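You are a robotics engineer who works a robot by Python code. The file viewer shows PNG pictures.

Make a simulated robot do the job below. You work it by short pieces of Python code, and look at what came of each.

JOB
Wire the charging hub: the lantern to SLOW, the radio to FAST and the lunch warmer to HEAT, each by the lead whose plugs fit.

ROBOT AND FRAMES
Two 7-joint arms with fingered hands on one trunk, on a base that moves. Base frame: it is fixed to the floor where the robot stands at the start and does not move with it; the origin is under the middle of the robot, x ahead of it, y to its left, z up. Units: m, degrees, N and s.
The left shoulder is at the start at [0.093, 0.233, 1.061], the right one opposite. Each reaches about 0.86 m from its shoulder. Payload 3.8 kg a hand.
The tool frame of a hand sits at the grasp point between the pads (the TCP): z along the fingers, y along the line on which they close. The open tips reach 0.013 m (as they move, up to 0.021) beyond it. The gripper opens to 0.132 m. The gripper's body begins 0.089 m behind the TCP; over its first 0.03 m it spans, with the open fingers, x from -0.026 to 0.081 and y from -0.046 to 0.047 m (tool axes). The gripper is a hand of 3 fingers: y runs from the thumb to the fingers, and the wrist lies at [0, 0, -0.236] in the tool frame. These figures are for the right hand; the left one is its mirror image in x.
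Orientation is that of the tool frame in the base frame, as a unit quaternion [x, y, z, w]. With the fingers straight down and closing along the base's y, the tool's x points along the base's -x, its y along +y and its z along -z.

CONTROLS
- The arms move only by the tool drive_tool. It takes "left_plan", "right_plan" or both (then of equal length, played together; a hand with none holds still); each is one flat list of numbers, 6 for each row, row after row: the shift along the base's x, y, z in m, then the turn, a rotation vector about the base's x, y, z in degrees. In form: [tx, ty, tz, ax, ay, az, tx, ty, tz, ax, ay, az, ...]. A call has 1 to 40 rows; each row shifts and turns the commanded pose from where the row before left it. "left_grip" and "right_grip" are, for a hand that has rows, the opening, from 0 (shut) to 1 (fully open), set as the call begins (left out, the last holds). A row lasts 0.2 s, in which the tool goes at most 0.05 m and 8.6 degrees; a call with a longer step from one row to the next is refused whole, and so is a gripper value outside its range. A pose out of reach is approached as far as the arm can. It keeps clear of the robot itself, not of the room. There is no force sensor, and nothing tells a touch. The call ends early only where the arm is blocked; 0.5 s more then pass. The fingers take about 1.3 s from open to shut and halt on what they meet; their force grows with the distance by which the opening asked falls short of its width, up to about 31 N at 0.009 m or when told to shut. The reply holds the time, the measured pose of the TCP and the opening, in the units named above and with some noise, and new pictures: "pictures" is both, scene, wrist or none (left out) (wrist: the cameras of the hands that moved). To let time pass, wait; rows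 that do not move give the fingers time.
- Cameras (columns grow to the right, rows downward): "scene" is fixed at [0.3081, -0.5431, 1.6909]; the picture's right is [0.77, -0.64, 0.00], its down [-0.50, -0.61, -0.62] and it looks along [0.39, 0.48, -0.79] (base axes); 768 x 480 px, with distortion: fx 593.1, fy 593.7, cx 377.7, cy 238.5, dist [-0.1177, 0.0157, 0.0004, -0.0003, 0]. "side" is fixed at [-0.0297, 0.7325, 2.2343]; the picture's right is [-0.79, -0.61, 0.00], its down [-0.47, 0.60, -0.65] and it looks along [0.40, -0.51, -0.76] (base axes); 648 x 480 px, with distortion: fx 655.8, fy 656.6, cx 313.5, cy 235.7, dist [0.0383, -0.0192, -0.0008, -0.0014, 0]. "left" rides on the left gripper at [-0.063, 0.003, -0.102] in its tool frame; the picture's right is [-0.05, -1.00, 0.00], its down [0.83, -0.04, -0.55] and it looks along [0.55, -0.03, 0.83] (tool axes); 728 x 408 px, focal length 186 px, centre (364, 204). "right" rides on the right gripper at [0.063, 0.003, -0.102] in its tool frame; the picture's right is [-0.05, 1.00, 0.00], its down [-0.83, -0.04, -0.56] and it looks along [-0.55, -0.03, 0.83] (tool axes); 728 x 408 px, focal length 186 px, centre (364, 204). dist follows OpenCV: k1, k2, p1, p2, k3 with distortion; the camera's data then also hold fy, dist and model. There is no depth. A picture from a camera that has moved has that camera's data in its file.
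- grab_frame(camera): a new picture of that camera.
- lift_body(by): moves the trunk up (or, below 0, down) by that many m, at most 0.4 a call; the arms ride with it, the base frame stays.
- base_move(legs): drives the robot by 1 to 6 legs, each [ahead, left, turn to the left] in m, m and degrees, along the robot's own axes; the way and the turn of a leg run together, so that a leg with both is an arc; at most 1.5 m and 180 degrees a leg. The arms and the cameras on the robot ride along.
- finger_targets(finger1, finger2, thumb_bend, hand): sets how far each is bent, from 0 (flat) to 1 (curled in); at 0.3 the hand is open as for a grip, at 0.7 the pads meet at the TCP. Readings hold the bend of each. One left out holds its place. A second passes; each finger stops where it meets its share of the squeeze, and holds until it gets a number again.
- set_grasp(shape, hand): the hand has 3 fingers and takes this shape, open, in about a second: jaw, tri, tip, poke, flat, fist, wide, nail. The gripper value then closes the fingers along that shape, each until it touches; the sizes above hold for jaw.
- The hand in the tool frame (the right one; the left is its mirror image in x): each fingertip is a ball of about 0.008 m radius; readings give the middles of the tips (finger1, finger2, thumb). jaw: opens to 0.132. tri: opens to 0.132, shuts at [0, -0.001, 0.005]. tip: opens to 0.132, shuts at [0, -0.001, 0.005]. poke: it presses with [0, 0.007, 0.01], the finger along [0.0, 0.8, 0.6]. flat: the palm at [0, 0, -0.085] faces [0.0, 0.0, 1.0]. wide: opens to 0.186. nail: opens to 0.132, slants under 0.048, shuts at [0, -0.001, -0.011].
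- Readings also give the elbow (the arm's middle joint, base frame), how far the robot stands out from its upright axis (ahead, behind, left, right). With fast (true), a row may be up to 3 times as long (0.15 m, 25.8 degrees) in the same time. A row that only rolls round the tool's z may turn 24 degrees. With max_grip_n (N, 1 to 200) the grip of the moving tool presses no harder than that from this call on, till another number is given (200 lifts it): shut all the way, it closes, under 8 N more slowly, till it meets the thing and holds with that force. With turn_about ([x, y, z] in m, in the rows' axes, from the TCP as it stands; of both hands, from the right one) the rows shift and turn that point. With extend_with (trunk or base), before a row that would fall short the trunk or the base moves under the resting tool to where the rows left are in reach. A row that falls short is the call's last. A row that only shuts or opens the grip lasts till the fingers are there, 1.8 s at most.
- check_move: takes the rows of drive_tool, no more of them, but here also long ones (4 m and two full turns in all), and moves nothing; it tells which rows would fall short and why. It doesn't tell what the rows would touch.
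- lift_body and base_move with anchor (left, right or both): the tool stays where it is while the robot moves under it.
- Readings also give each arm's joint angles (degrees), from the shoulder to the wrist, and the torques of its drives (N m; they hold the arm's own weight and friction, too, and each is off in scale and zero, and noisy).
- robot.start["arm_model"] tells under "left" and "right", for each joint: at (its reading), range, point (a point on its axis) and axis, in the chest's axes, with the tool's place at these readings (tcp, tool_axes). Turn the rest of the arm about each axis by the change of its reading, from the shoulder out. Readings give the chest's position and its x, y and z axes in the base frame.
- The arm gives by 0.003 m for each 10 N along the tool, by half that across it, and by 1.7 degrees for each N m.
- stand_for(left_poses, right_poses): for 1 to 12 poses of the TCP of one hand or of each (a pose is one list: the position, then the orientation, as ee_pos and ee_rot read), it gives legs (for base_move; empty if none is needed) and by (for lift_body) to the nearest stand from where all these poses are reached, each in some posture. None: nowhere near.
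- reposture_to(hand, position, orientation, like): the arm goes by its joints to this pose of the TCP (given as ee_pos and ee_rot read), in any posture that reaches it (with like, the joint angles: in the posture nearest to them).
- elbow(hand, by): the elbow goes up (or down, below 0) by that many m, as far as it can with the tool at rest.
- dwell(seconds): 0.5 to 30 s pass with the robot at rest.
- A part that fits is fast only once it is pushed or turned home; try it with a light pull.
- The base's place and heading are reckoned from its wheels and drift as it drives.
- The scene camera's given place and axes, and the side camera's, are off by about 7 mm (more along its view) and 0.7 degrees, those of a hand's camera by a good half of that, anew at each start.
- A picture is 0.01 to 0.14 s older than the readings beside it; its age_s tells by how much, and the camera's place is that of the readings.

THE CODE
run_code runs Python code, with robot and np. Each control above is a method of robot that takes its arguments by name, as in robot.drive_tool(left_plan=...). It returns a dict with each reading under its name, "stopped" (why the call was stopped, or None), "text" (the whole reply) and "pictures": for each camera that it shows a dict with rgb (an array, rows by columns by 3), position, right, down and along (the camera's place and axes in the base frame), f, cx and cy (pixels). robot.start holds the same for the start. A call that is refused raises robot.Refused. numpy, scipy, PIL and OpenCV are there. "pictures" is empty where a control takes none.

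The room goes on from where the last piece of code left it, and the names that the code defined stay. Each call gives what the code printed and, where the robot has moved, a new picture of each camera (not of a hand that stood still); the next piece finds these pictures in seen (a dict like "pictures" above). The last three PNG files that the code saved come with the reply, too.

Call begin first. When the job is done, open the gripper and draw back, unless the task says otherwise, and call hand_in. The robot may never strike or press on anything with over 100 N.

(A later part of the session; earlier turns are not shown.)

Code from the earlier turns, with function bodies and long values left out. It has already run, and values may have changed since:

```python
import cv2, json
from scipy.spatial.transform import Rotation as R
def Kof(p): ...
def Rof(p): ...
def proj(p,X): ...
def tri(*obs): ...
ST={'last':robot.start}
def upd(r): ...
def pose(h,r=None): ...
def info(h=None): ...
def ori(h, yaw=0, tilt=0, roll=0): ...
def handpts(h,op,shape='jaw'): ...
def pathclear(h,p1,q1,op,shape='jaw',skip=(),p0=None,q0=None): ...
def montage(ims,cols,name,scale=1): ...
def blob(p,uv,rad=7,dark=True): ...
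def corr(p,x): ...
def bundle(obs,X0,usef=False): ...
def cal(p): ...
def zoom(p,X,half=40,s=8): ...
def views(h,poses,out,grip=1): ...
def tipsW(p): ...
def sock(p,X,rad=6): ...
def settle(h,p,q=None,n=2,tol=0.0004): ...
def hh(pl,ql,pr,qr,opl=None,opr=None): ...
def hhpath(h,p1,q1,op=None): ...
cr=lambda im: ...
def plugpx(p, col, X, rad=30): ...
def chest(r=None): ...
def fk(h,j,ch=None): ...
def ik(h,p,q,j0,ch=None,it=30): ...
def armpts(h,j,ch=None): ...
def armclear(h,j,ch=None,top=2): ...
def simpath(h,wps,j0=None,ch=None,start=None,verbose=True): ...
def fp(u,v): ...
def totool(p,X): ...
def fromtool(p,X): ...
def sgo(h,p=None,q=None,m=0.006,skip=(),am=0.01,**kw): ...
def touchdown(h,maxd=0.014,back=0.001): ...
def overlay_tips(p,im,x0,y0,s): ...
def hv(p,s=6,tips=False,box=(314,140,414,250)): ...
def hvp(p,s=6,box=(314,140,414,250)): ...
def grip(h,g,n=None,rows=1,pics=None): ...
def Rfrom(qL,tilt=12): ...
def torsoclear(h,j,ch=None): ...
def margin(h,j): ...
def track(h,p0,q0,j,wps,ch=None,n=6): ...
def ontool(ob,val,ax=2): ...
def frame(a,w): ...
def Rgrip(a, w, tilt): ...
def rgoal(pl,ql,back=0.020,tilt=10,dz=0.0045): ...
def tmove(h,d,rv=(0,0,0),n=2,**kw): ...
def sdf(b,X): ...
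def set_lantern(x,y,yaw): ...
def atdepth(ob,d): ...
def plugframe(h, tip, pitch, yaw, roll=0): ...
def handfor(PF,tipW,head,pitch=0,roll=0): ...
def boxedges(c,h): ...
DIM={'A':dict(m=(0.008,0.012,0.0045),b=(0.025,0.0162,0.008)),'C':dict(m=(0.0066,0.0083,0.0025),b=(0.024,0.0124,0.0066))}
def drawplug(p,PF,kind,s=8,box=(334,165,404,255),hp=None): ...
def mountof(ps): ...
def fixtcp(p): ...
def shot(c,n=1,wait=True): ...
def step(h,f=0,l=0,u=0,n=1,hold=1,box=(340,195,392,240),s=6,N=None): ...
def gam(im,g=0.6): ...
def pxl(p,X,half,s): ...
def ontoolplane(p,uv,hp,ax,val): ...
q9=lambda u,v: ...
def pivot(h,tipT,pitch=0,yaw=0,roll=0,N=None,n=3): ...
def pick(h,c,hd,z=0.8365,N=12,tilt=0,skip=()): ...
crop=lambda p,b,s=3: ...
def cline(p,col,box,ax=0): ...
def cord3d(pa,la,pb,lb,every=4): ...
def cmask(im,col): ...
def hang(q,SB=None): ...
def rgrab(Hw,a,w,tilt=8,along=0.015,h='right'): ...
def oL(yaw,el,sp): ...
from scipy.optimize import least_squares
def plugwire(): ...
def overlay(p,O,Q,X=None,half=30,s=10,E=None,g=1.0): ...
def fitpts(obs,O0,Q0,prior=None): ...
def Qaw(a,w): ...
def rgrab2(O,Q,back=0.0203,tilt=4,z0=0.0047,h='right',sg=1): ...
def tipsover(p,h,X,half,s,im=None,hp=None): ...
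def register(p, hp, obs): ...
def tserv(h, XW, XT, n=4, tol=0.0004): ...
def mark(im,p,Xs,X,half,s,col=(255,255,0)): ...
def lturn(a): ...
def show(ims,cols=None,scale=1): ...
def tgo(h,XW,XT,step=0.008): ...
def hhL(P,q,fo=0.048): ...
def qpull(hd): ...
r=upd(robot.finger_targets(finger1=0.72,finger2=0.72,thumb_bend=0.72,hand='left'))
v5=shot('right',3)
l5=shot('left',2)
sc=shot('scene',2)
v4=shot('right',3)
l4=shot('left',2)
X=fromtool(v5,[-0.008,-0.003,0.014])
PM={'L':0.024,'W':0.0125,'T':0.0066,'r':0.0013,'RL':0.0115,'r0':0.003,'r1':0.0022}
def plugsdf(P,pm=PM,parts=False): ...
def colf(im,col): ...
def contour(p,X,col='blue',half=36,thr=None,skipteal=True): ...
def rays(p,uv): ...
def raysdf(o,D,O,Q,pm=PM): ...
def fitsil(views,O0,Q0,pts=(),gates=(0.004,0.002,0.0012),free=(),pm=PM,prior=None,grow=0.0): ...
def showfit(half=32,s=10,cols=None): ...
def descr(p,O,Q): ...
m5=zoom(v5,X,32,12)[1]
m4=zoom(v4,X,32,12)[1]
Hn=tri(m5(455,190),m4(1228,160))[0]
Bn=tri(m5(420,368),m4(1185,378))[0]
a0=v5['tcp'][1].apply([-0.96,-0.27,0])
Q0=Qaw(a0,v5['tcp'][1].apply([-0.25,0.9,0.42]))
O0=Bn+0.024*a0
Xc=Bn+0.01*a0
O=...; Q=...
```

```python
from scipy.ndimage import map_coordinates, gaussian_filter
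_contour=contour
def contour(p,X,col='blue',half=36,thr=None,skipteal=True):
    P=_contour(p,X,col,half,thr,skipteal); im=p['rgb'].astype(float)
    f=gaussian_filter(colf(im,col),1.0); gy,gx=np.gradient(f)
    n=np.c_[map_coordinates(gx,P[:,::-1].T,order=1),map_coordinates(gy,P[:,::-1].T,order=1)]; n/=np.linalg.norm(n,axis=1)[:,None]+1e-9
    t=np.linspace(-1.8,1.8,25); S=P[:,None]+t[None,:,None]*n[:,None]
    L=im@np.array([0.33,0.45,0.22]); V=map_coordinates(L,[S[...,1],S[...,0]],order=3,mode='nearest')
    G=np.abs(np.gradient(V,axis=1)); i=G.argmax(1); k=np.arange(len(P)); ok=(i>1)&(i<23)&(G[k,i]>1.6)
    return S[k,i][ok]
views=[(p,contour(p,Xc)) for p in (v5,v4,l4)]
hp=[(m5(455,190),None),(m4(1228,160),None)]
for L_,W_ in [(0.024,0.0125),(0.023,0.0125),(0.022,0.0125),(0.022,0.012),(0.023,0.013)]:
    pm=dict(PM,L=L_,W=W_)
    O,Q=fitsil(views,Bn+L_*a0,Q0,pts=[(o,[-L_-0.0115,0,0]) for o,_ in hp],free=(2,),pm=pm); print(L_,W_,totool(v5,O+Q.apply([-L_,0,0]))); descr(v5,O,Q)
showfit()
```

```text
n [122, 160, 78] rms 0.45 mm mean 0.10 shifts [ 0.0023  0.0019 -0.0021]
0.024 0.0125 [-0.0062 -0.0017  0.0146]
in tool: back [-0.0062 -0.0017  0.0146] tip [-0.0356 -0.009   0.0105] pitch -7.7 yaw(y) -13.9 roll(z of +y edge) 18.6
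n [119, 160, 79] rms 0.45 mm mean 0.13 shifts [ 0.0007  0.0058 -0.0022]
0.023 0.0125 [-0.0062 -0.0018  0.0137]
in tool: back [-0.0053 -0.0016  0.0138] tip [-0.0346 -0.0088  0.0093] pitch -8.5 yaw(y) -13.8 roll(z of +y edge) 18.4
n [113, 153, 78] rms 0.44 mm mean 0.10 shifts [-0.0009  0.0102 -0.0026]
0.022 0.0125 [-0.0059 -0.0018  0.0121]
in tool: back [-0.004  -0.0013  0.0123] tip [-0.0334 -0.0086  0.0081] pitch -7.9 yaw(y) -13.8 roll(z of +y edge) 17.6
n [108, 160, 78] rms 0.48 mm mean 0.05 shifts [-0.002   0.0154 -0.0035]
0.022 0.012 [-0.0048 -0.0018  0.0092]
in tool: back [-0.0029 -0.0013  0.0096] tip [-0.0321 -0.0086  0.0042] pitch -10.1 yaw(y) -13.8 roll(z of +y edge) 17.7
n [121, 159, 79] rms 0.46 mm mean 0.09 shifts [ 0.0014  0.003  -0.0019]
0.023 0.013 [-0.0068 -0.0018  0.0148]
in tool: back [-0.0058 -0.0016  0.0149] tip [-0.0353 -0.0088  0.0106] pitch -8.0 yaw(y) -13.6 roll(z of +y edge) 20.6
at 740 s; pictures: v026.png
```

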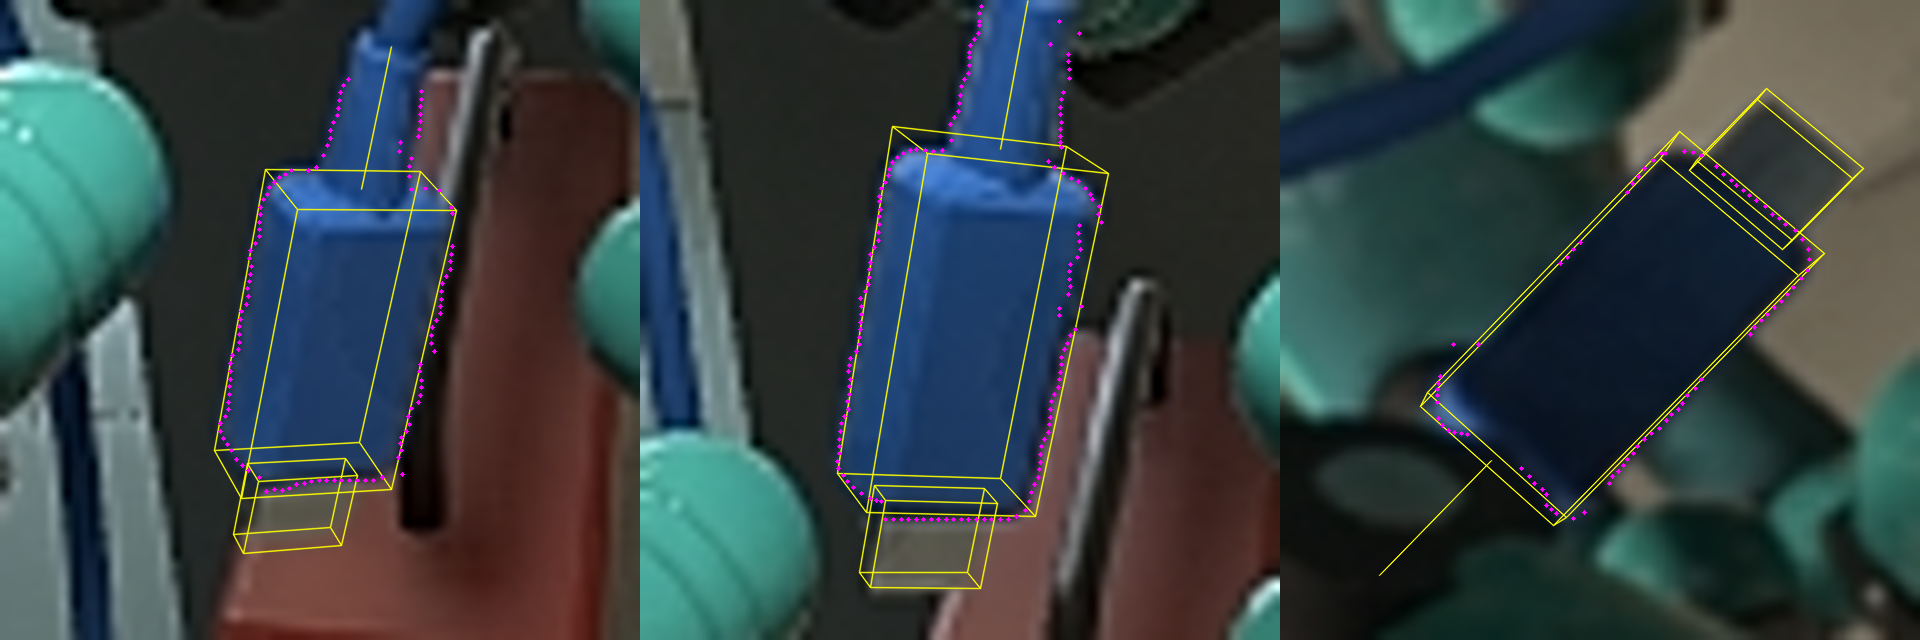

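```python
for L_,W_,T_,r0,r1 in [(0.024,0.013,0.007,0.0033,0.0025),(0.025,0.013,0.007,0.0033,0.0025),(0.025,0.0135,0.0075,0.0034,0.0026),(0.024,0.0135,0.0075,0.0034,0.0026),(0.024,0.013,0.0075,0.0036,0.0028)]:
    pm=dict(PM,L=L_,W=W_,T=T_,r0=r0,r1=r1)
    O,Q=fitsil(views,Bn+L_*a0,Q0,pts=[(o,[-L_-0.0115,0,0]) for o,_ in hp],free=(2,),pm=pm); print(L_,W_,T_,totool(v5,O+Q.apply([-L_,0,0]))); descr(v5,O,Q)
showfit()
```

```text
n [123, 158, 78] rms 0.40 mm mean 0.03 shifts [ 0.0034 -0.0025 -0.001 ]
0.024 0.013 0.007 [-0.0076 -0.0018  0.0169]
in tool: back [-0.0076 -0.0018  0.0169] tip [-0.037  -0.0091  0.013 ] pitch -7.2 yaw(y) -13.9 roll(z of +y edge) 20.5
n [123, 158, 77] rms 0.42 mm mean 0.03 shifts [ 0.0052 -0.0069 -0.0011]
0.025 0.013 0.007 [-0.0075 -0.0017  0.0174]
in tool: back [-0.0084 -0.0019  0.0173] tip [-0.038  -0.0093  0.0146] pitch -5.1 yaw(y) -14.0 roll(z of +y edge) 23.7
n [126, 153, 78] rms 0.42 mm mean -0.06 shifts [ 0.0061 -0.0106 -0.0006]
0.025 0.0135 0.0075 [-0.0083 -0.0017  0.019 ]
in tool: back [-0.0093 -0.0019  0.0189] tip [-0.0389 -0.0092  0.0161] pitch -5.2 yaw(y) -13.8 roll(z of +y edge) 24.1
n [127, 151, 78] rms 0.40 mm mean -0.05 shifts [ 0.0042 -0.006  -0.0004]
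0.024 0.0135 0.0075 [-0.0085 -0.0017  0.0188]
in tool: back [-0.0085 -0.0017  0.0188] tip [-0.0379 -0.009   0.0144] pitch -8.2 yaw(y) -13.7 roll(z of +y edge) 22.9
n [122, 155, 78] rms 0.38 mm mean -0.02 shifts [ 0.0036 -0.0035 -0.0004]
0.024 0.013 0.0075 [-0.0082 -0.0018  0.018 ]
in tool: back [-0.0082 -0.0018  0.018 ] tip [-0.0376 -0.0091  0.0139] pitch -7.7 yaw(y) -14.0 roll(z of +y edge) 23.0
at 740 s; pictures: v027.png
```

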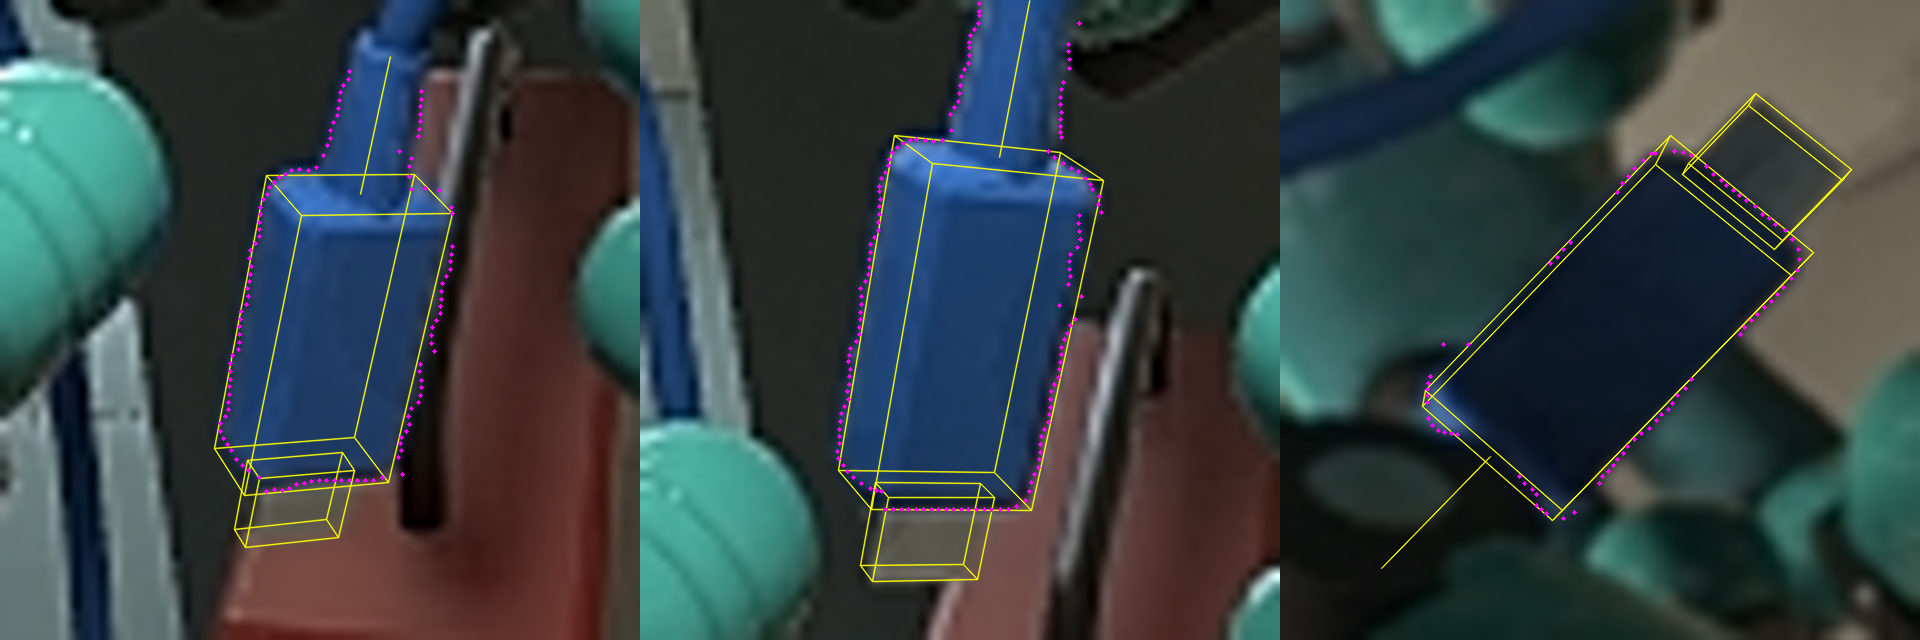

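```python
PM.update(L=0.024,W=0.013,T=0.0074,r0=0.0035,r1=0.0027)
def gripq(Q,h='right',tilt=4,yaw=5,qnow=None):
    qnow=qnow or pose(h)[1]; a=Q.apply([1,0,0]); w=Q.apply([0,1,0]); w=w*np.sign(w@qnow.apply([0,1,0]))
    if h=='right': return Rgrip(a,w,tilt)*R.from_euler('z',-yaw,degrees=True)
    return Rgrip(a,-w,tilt)*R.from_euler('z',180+yaw,degrees=True)
qg=gripq(Q); print(qg.inv().apply(Q.apply([1,0,0])),qg.apply([0,0,1]))
BKW=O+Q.apply([-0.024,0,0]); XT=np.array([0.0068,0.0012,0.0045])
Pg=BKW-qg.apply(XT); print('hh',hh(*pose('left'),Pg,qg,0.0,0.027)); simpath('right',[(Pg,qg)])
sgo('right',BKW-qg.apply(XT+[0.028,0,0.004]),qg,step=0.008,astep=4)
v4=shot('right',3)
tgo('right',BKW,XT+[0.0,0,0.002],0.005); v5=shot('right',3); l5=shot('left',2)
Xc=O+Q.apply([-0.012,0,0])
O,Q=fitsil([(p,contour(p,Xc)) for p in (v5,v4,l5)],O,Q,free=(2,)); descr(v5,O,Q); showfit()
```

```text
[-0.9938 -0.0869  0.0698] [-0.5082  0.8524 -0.1227]
hh 0.010868833975666639
right [ 0.5677 -0.1375  1.1144] j [ 71.  62. -29.  87. 157. -92.  30.] err 0.000 arm (0.076, 'rwall') hand [(0.0485, 'lhandle')] elb [ 0.43 -0.46  1.06]
n [133, 170, 99] rms 0.53 mm mean -0.04 shifts [ 0.0021 -0.0005 -0.0033]
in tool: back [ 0.0079 -0.0015 -0.0011] tip [-0.0215 -0.0046  0.0069] pitch 15.1 yaw(y) -6.0 roll(z of +y edge) -4.0
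at 745 s; pictures: scene, right, side, v028.png
```

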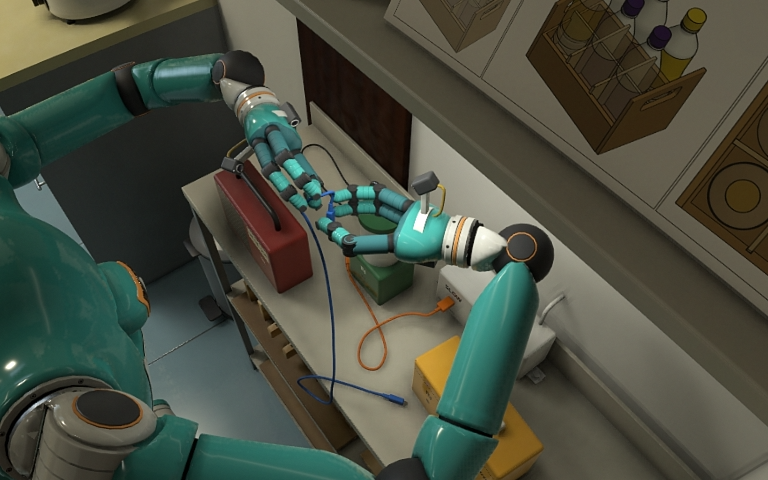

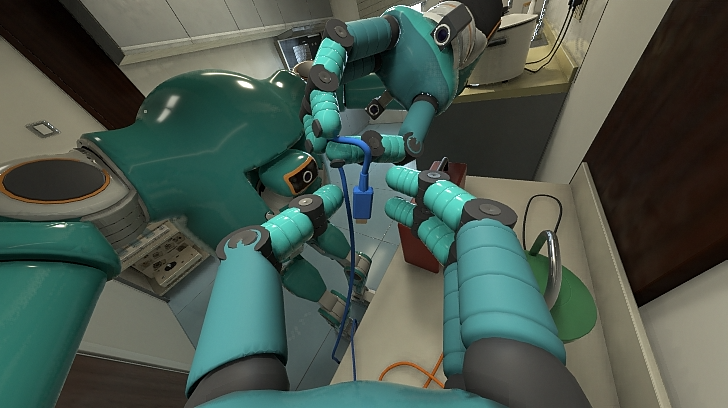

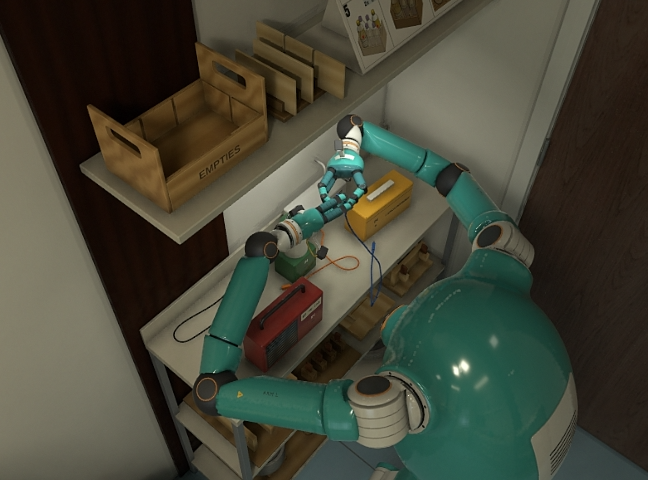

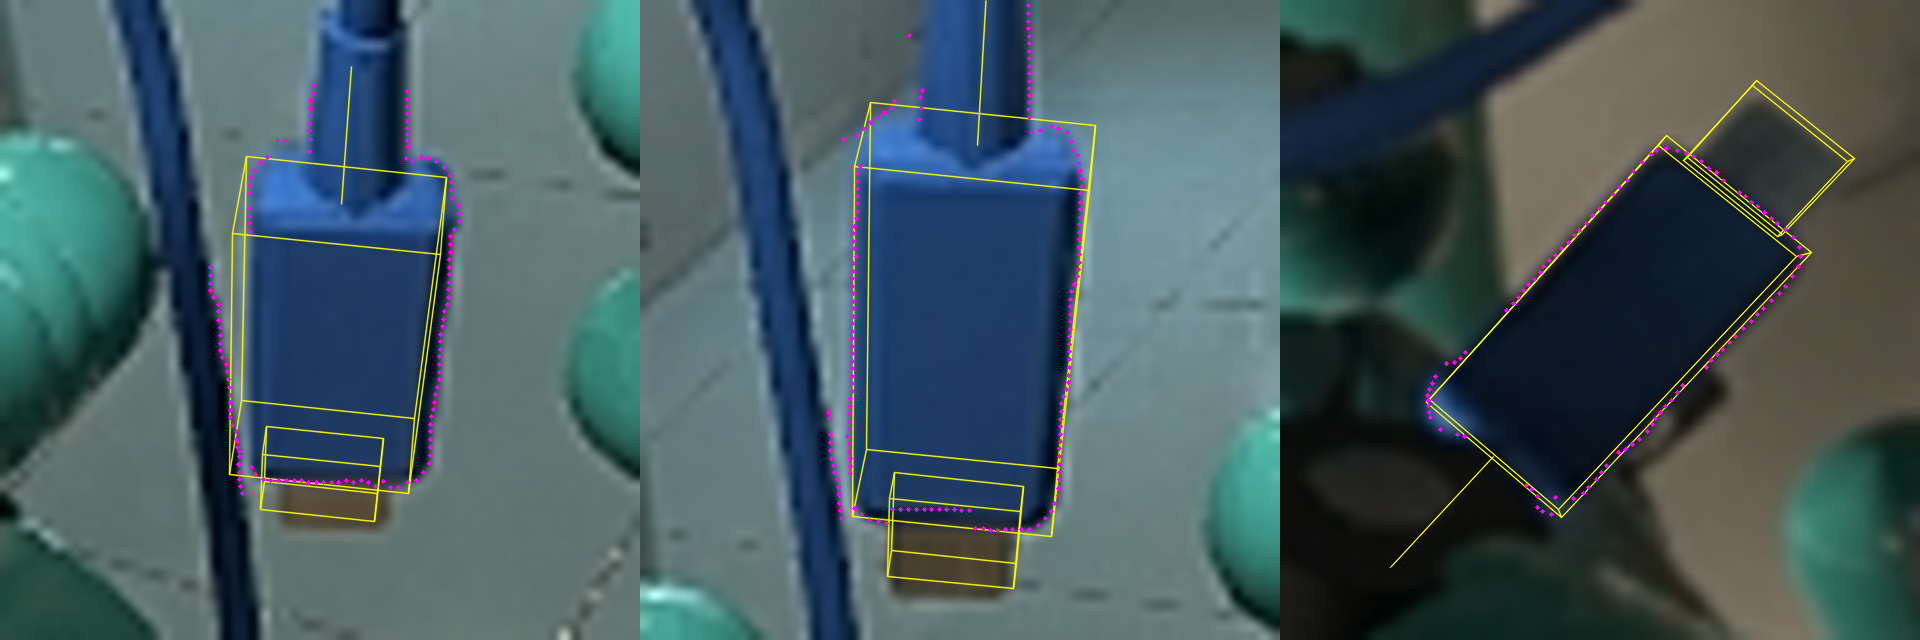

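```python
Xz=O+Q.apply([-0.012,0,0]); m5=zoom(v5,Xz,32,10)[1]; m4=zoom(v4,Xz,32,10)[1]
for a,b in [((350,231),(970,192)),((355,215),(975,168)),((337,483),(950,527)),((335,528),(950,598))]:
    P,e=tri(m5(*a),m4(*b)); print(totool(v5,P),e)
print(totool(v5,BKW)); sd=shot('side',3); sc=shot('scene',3)
show([zoom(l5,Xz,50,6)[0],zoom(sc,Xz,30,10)[0],zoom(sd,Xz,30,10)[0]],3)
```

```text
[ 0.0049 -0.0015  0.0009] [[-0.8, 0.0], [0.9, -0.0]]
[ 0.0063 -0.0012  0.0003] [[-0.8, 0.0], [0.9, -0.0]]
[-0.0161 -0.0037  0.0021] [[-1.0, 0.0], [1.1, -0.0]]
[-0.0228 -0.0042  0.0053] [[-0.9, 0.0], [1.0, -0.0]]
[ 0.0068 -0.0006  0.0064]
at 746 s; pictures: scene, side, v029.png
```

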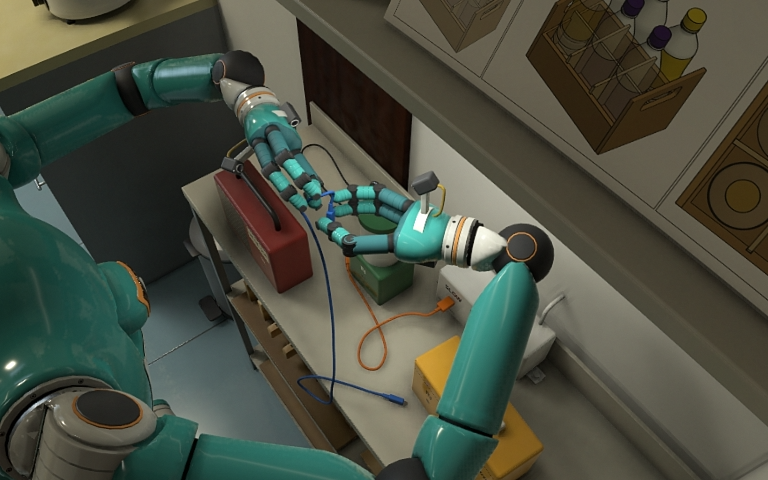

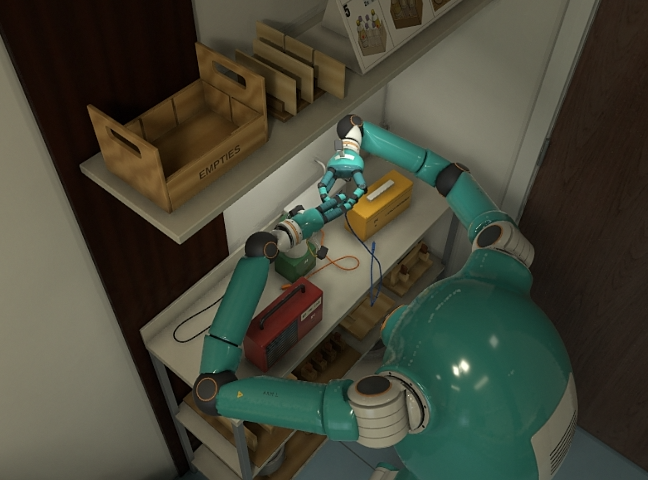

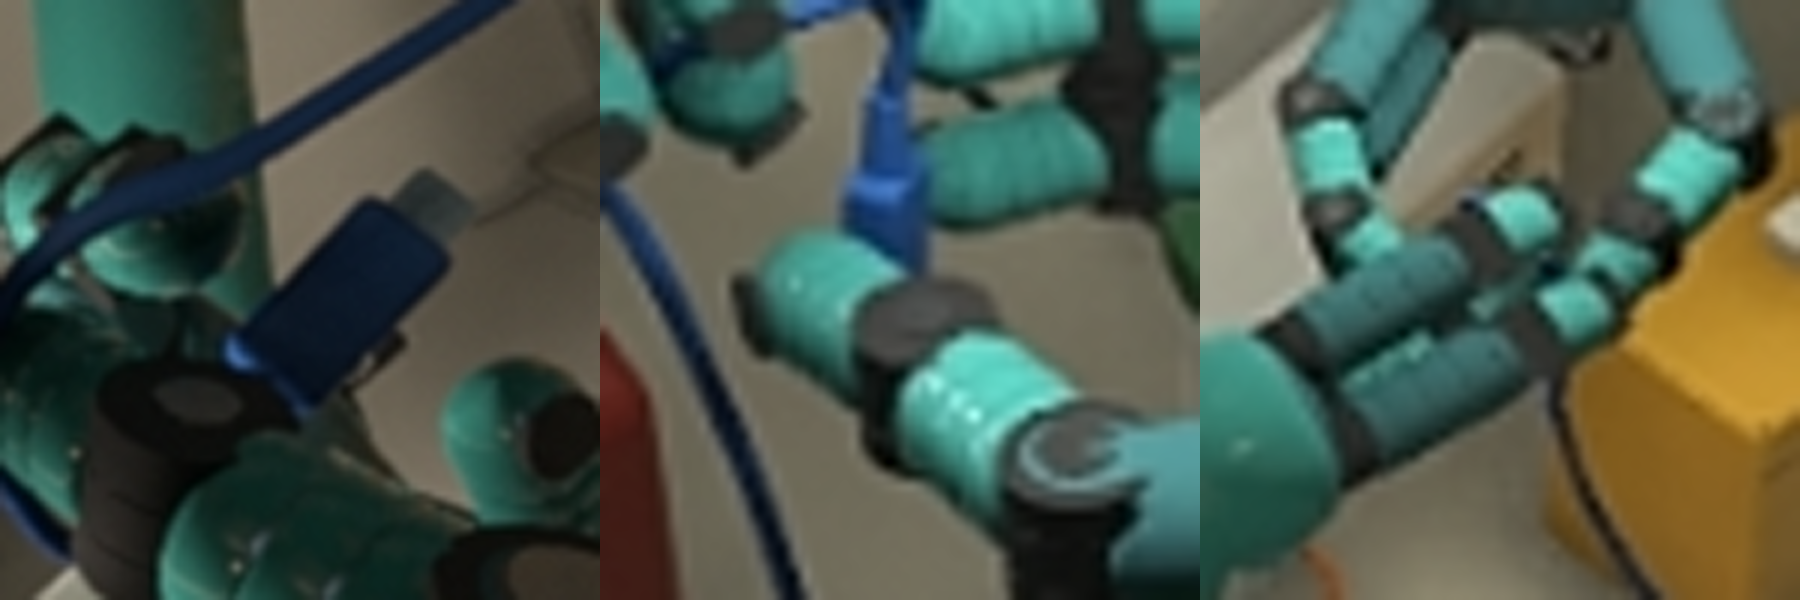

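```python
import inspect
info()
```

```text
left pos [ 0.5463 -0.1203  1.1464] z [-0.1765 -0.9777 -0.1142] y [-0.5695  0.0068  0.822 ] open 0.0033 bend [0.71, 0.71, 0.7] 
   j [82.7, 43.6, -39.1, 110.0, 119.9, -40.7, -68.8] elb [0.4929, 0.366, 1.0433] t 745.5
right pos [ 0.5696 -0.1385  1.1153] z [-0.5001  0.8575 -0.1207] y [ 0.8579  0.4715 -0.2043] open 0.0266 bend [0.62, 0.62, 0.62] 
   j [67.9, 57.2, -20.4, 86.1, 151.4, -94.2, 35.8] elb [0.4322, -0.4503, 1.0349] t 745.5
at 746 s; pictures: none, as the robot has not moved
```

```python
print(DIM)
p=shot('right',2); pl=shot('left',2)
X=fromtool(p,[0.0065,0,0.006])
show([hv(p,8,box=(324,150,404,250)), cv2.resize(tipsover(pl,'right',X,40,10,hp=p),(800,800))])
```

```text
{'A': {'m': (0.008, 0.012, 0.0045), 'b': (0.025, 0.0162, 0.008)}, 'C': {'m': (0.0066, 0.0083, 0.0025), 'b': (0.024, 0.0124, 0.0066)}}
at 747 s; pictures: scene, side, v030.png
```

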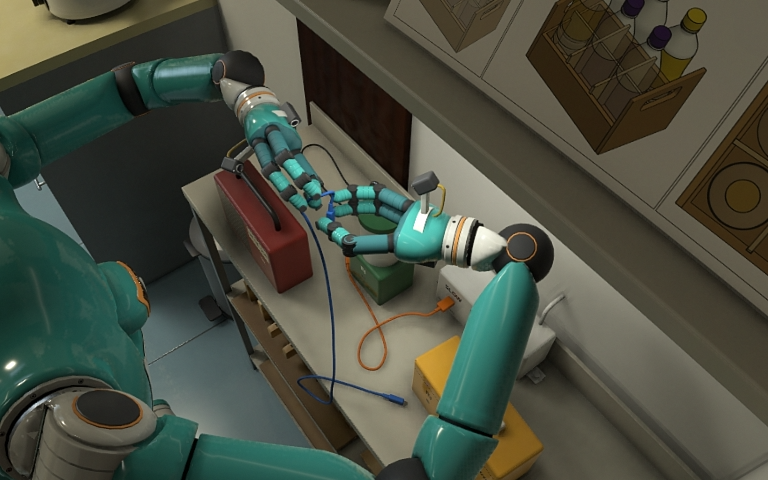

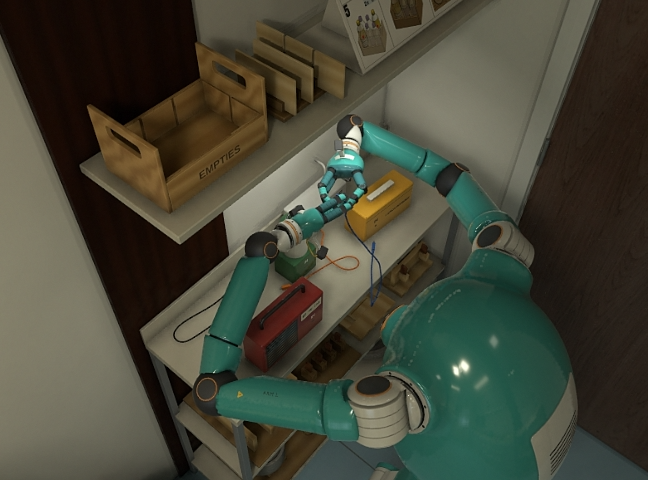

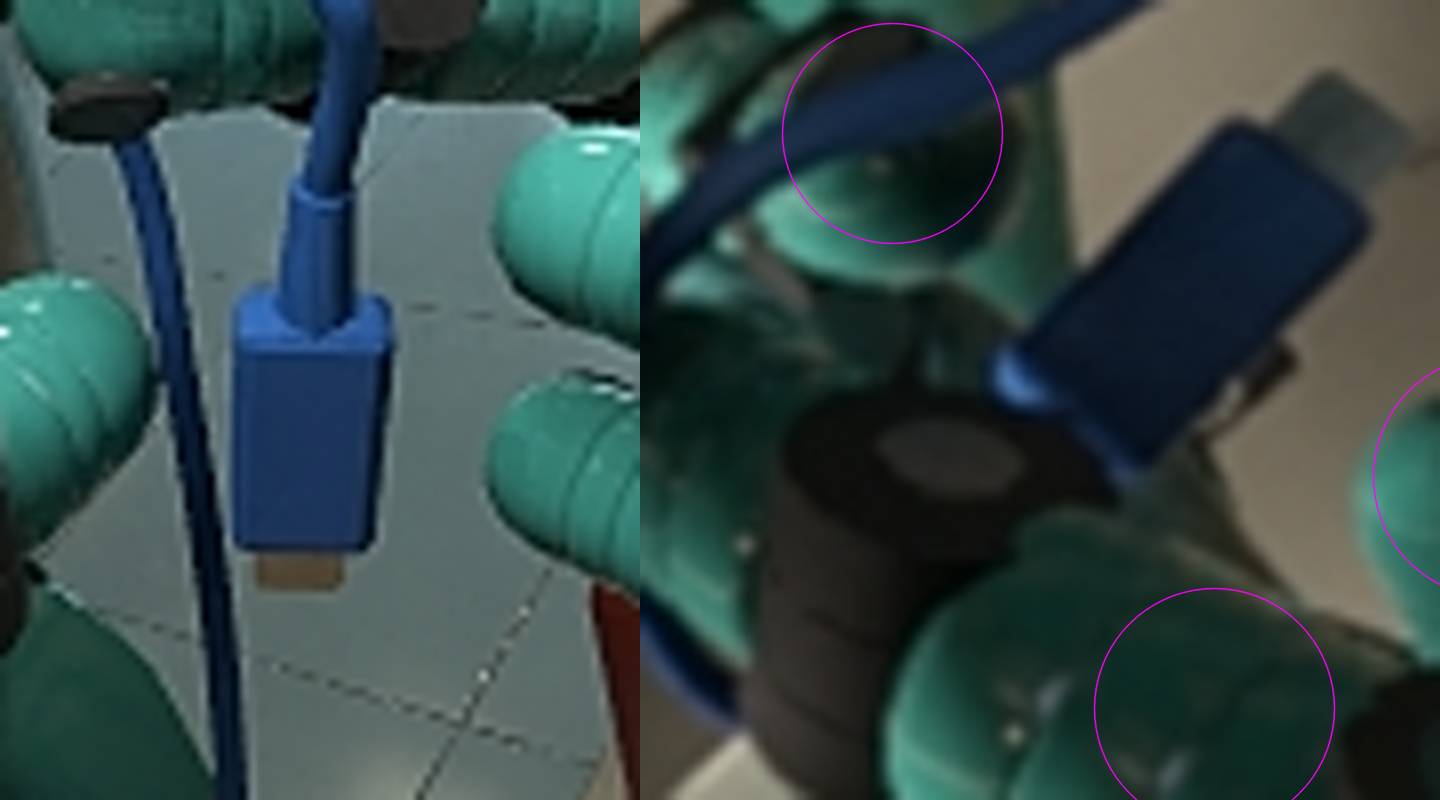

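```python
tmove('right',[0,-0.001,0])
grip('right',0.135,6); p1=shot('right',1); grip('right',0,6); p2=shot('right',1); grip('right',0,12); p=shot('right',2)
show([hv(x,8,box=(324,150,404,250)) for x in (p1,p2,p)])
```

```text
grip 0.017 [[0.0119, 0.0169, 0.0059], [-0.0122, 0.0177, 0.0051], [-0.0002, -0.0181, 0.0034]] [0.65, 0.65, 0.65]
grip 0.0073 [[0.012, 0.0109, 0.0055], [-0.0119, 0.0122, 0.0049], [-0.0008, -0.0133, 0.0039]] [0.68, 0.67, 0.67]
grip 0.0068 [[0.0121, 0.0098, 0.0048], [-0.0119, 0.0122, 0.0049], [-0.0009, -0.0115, 0.0046]] [0.69, 0.68, 0.67]
at 754 s; pictures: scene, right, side, v031.png
```

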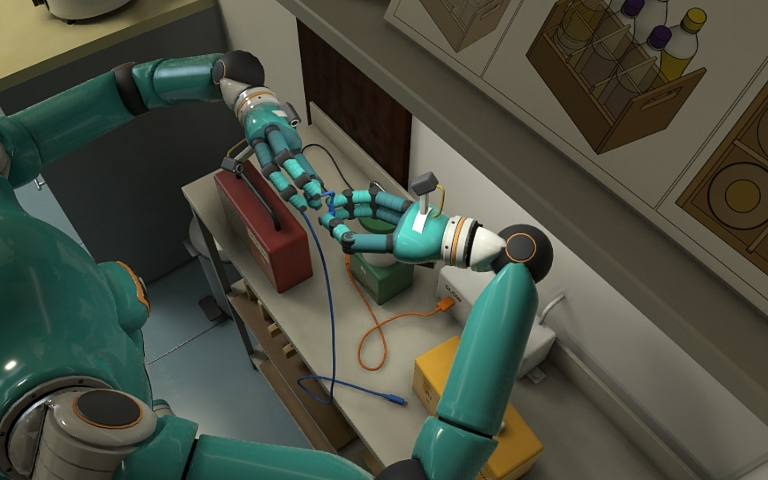

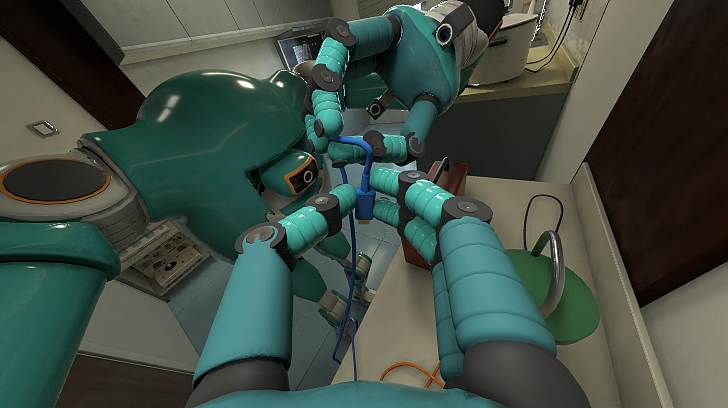

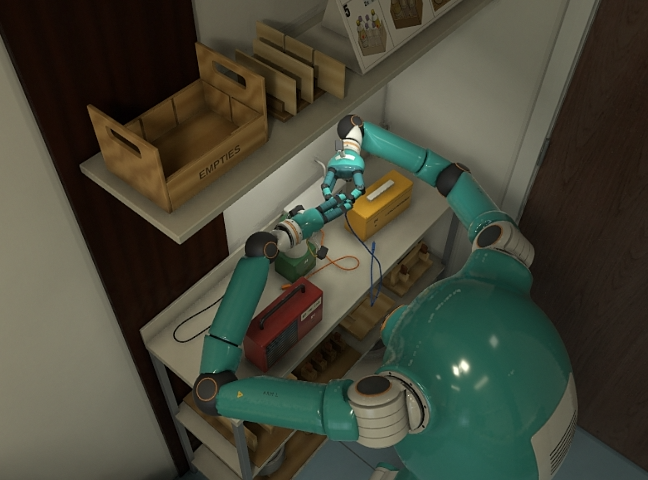

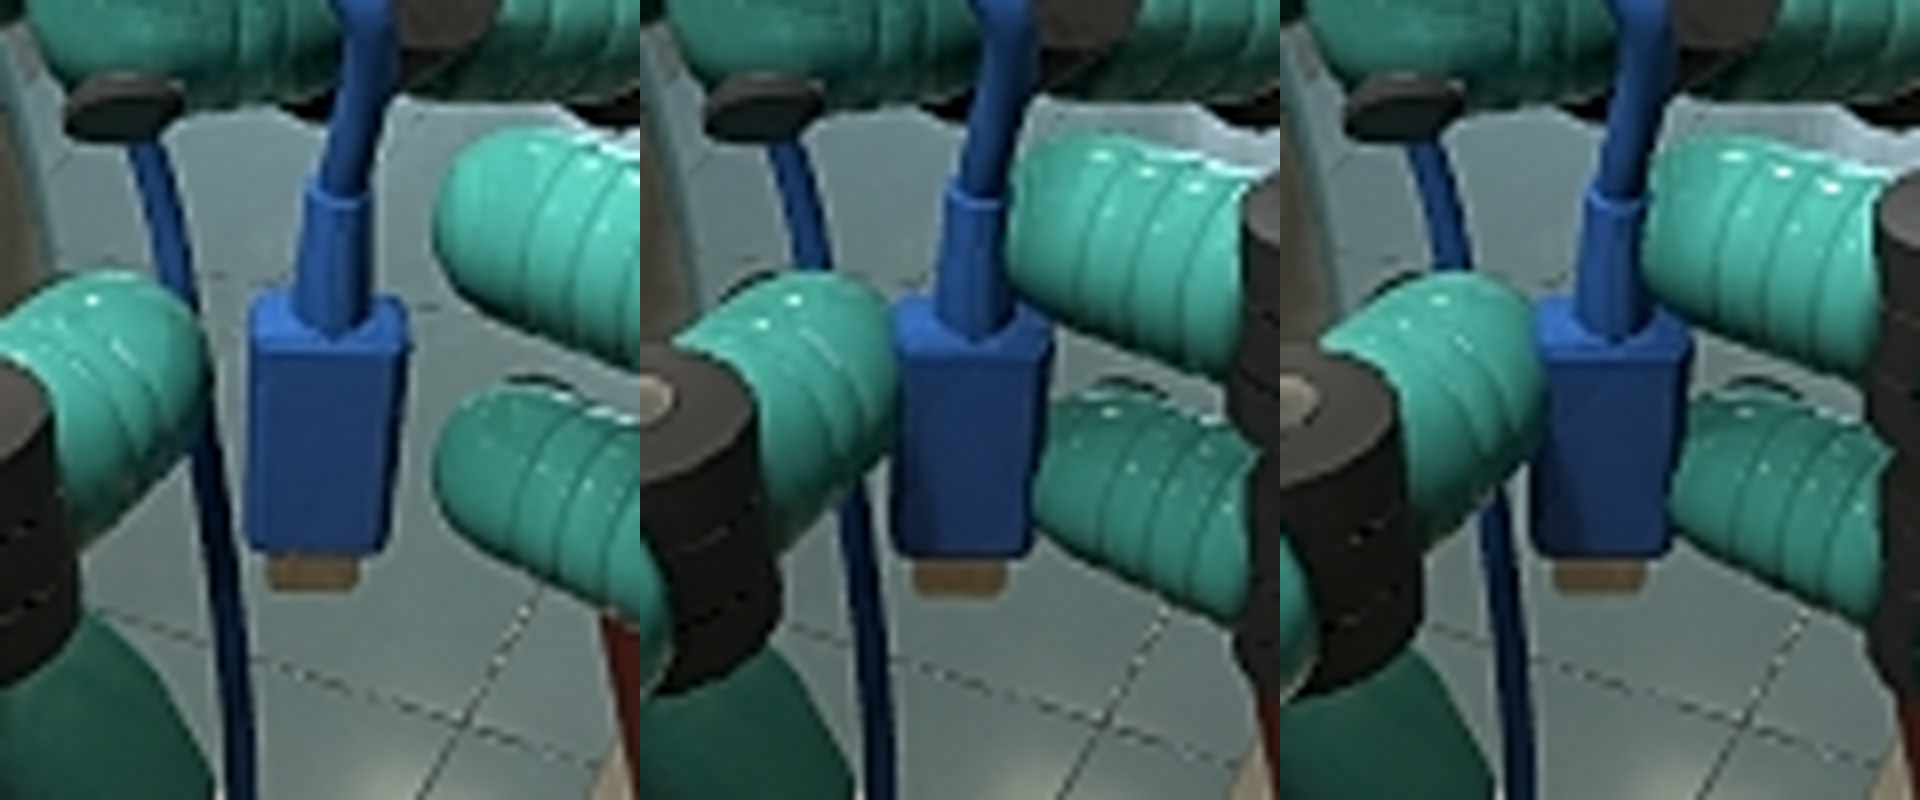

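```python
pGA=p
r=upd(robot.finger_targets(finger1=0.6,finger2=0.6,thumb_bend=0.66,hand='left')); print(r['left_fingertips'])
pl=shot('left',2); p=shot('right',2)
show([hv(pl,4,box=(264,110,464,310)),hv(p,4,box=(264,70,464,270))])
```

```text
[[-0.0115, 0.0246, 0.0055], [0.0112, 0.024, 0.0051], [-0.0001, -0.0161, 0.0038]]
at 756 s; pictures: scene, left, side, v032.png
```

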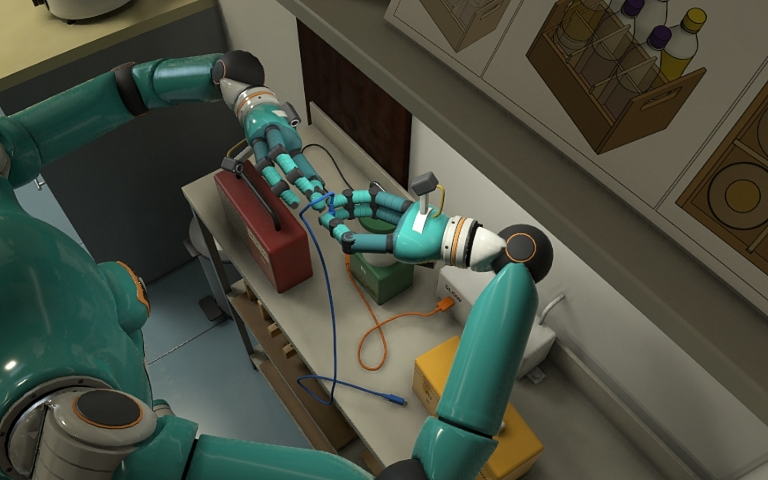

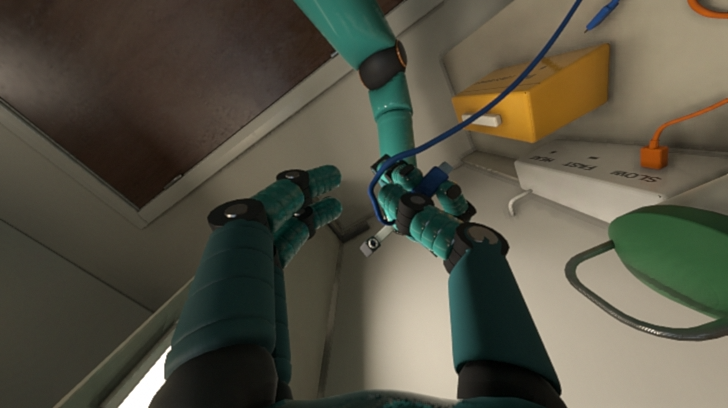

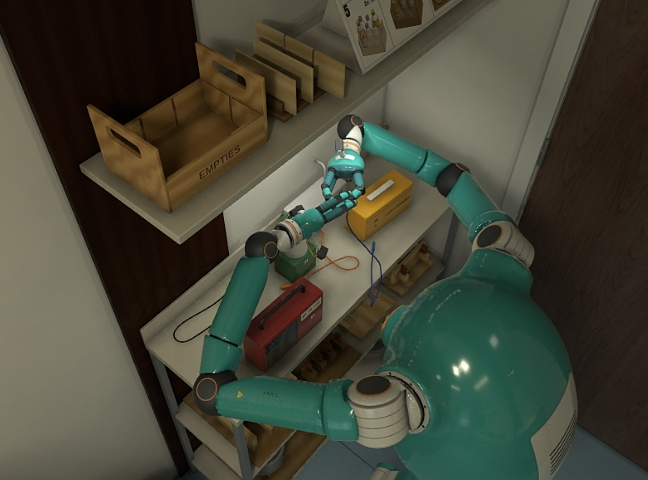

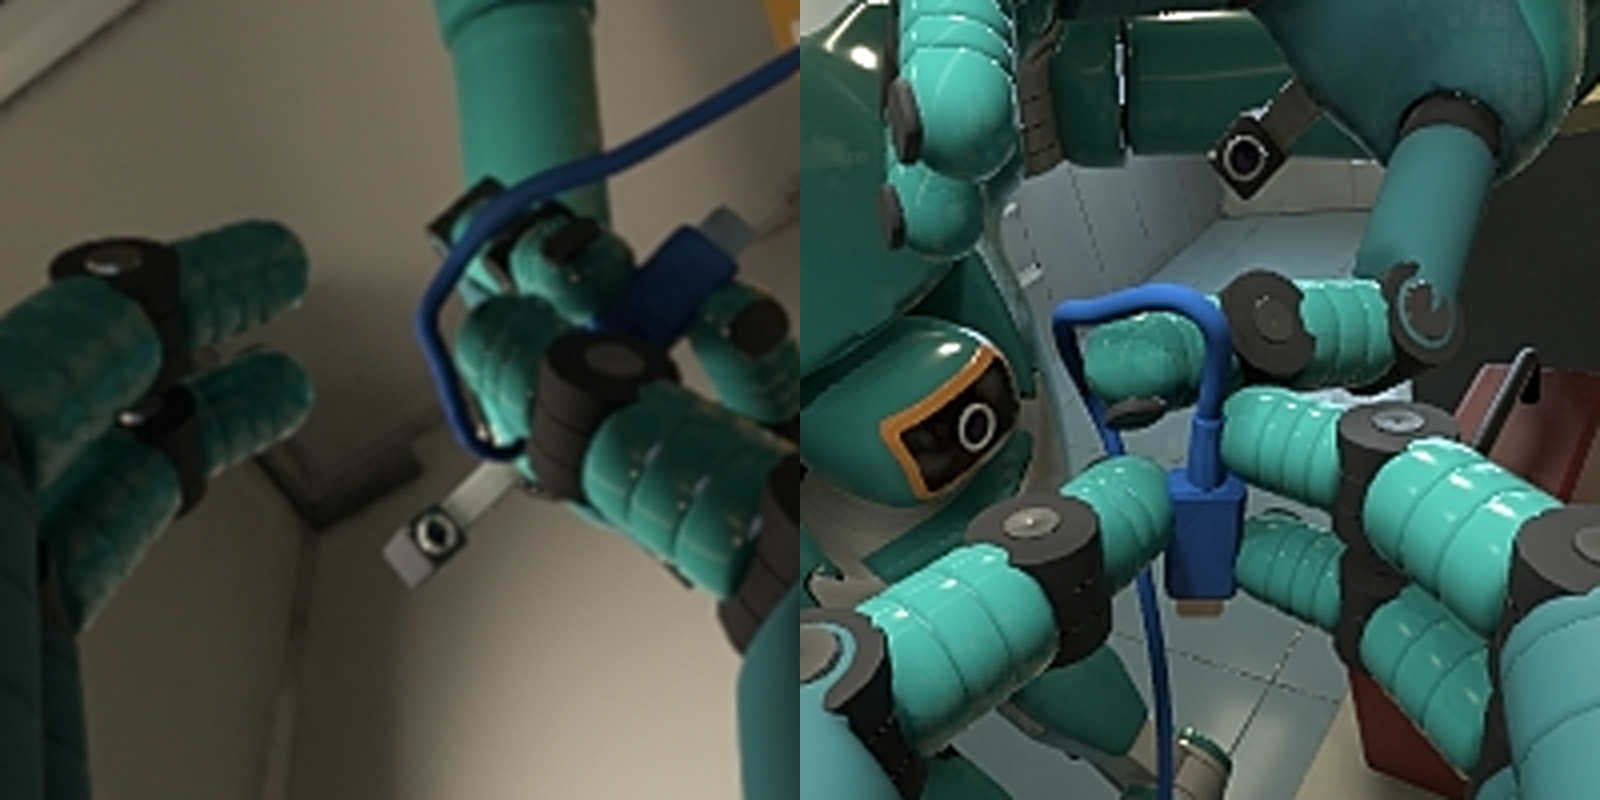

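```python
tmove('left',[0,-0.003,-0.012],n=3); a=shot('right',1)
tmove('left',[0,0,-0.02],n=3); b=shot('right',1); pl=shot('left',1)
show([hv(a,3,box=(264,70,464,270)),hv(b,3,box=(264,70,464,270)),hv(pl,3,box=(264,70,464,270))])
```

```text
at 759 s; pictures: scene, left, side, v033.png
```

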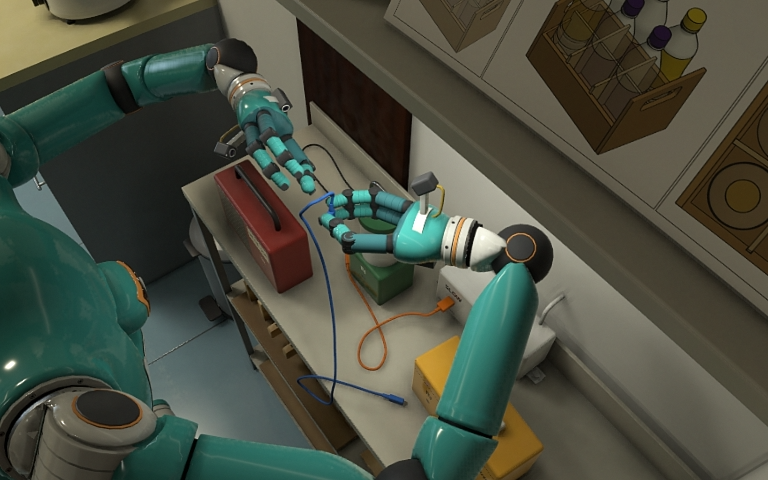

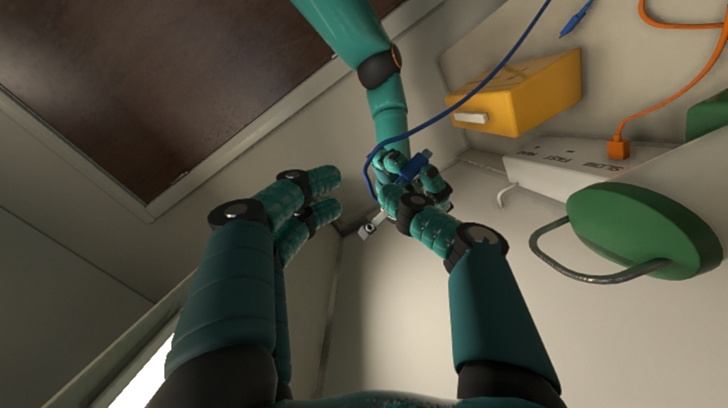

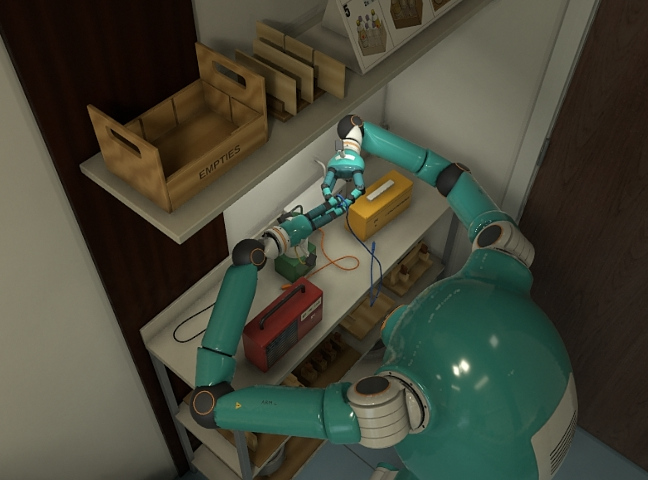

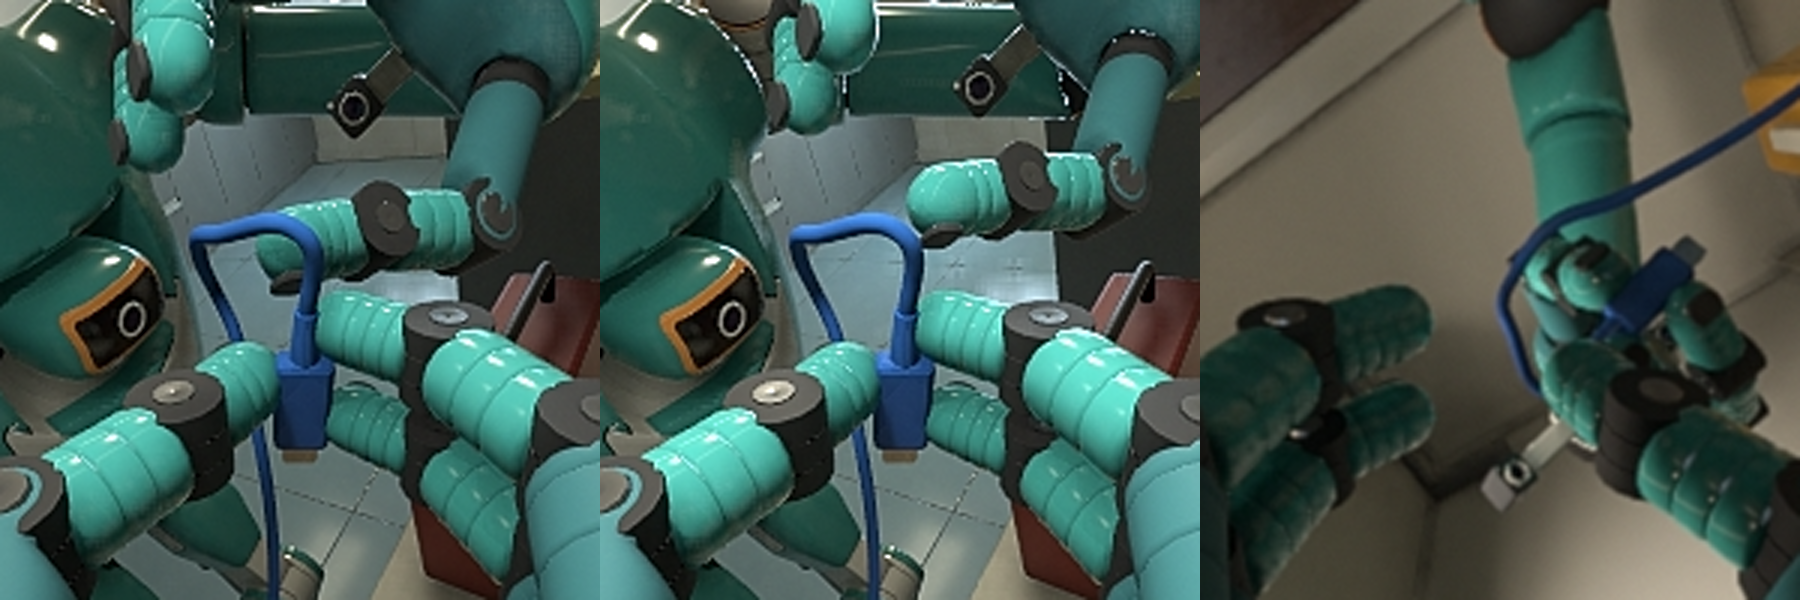

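```python
sgo('left',pose('left')[0]+np.array([0.0,0.07,0.03]),step=0.02,skip=('hand',))
info()
sgo('right',(0.57,-0.17,1.10),ori('right',-60,-65),step=0.015,astep=5)
a=shot('right',1); s1=shot('scene')
sgo('right',(0.60,-0.21,1.04),ori('right',-30,-25),step=0.015,astep=5)
b=shot('right',1)
show([hv(a,3,box=(264,70,464,270)),hv(b,3,box=(264,70,464,270)),cv2.resize(s1['rgb'][150:450,230:530],None,fx=2,fy=2)])
```

```text
left pos [ 0.553  -0.0187  1.1777] z [-0.1716 -0.9784 -0.1157] y [-0.5709  0.003   0.821 ] open 0.0269 bend [0.6, 0.6, 0.66] 
   j [75.7, 55.0, -26.3, 111.6, 132.8, -51.3, -74.3] elb [0.456, 0.4315, 1.0524] t 760.5
right pos [ 0.5672 -0.1388  1.1149] z [-0.5034  0.8556 -0.1203] y [ 0.856   0.4749 -0.2044] open 0.0068 bend [0.69, 0.68, 0.67] 
   j [67.5, 57.3, -20.3, 86.4, 151.4, -94.1, 35.7] elb [0.4319, -0.4489, 1.033] t 760.5
at 766 s; pictures: scene, right, left, side, v034.png
```

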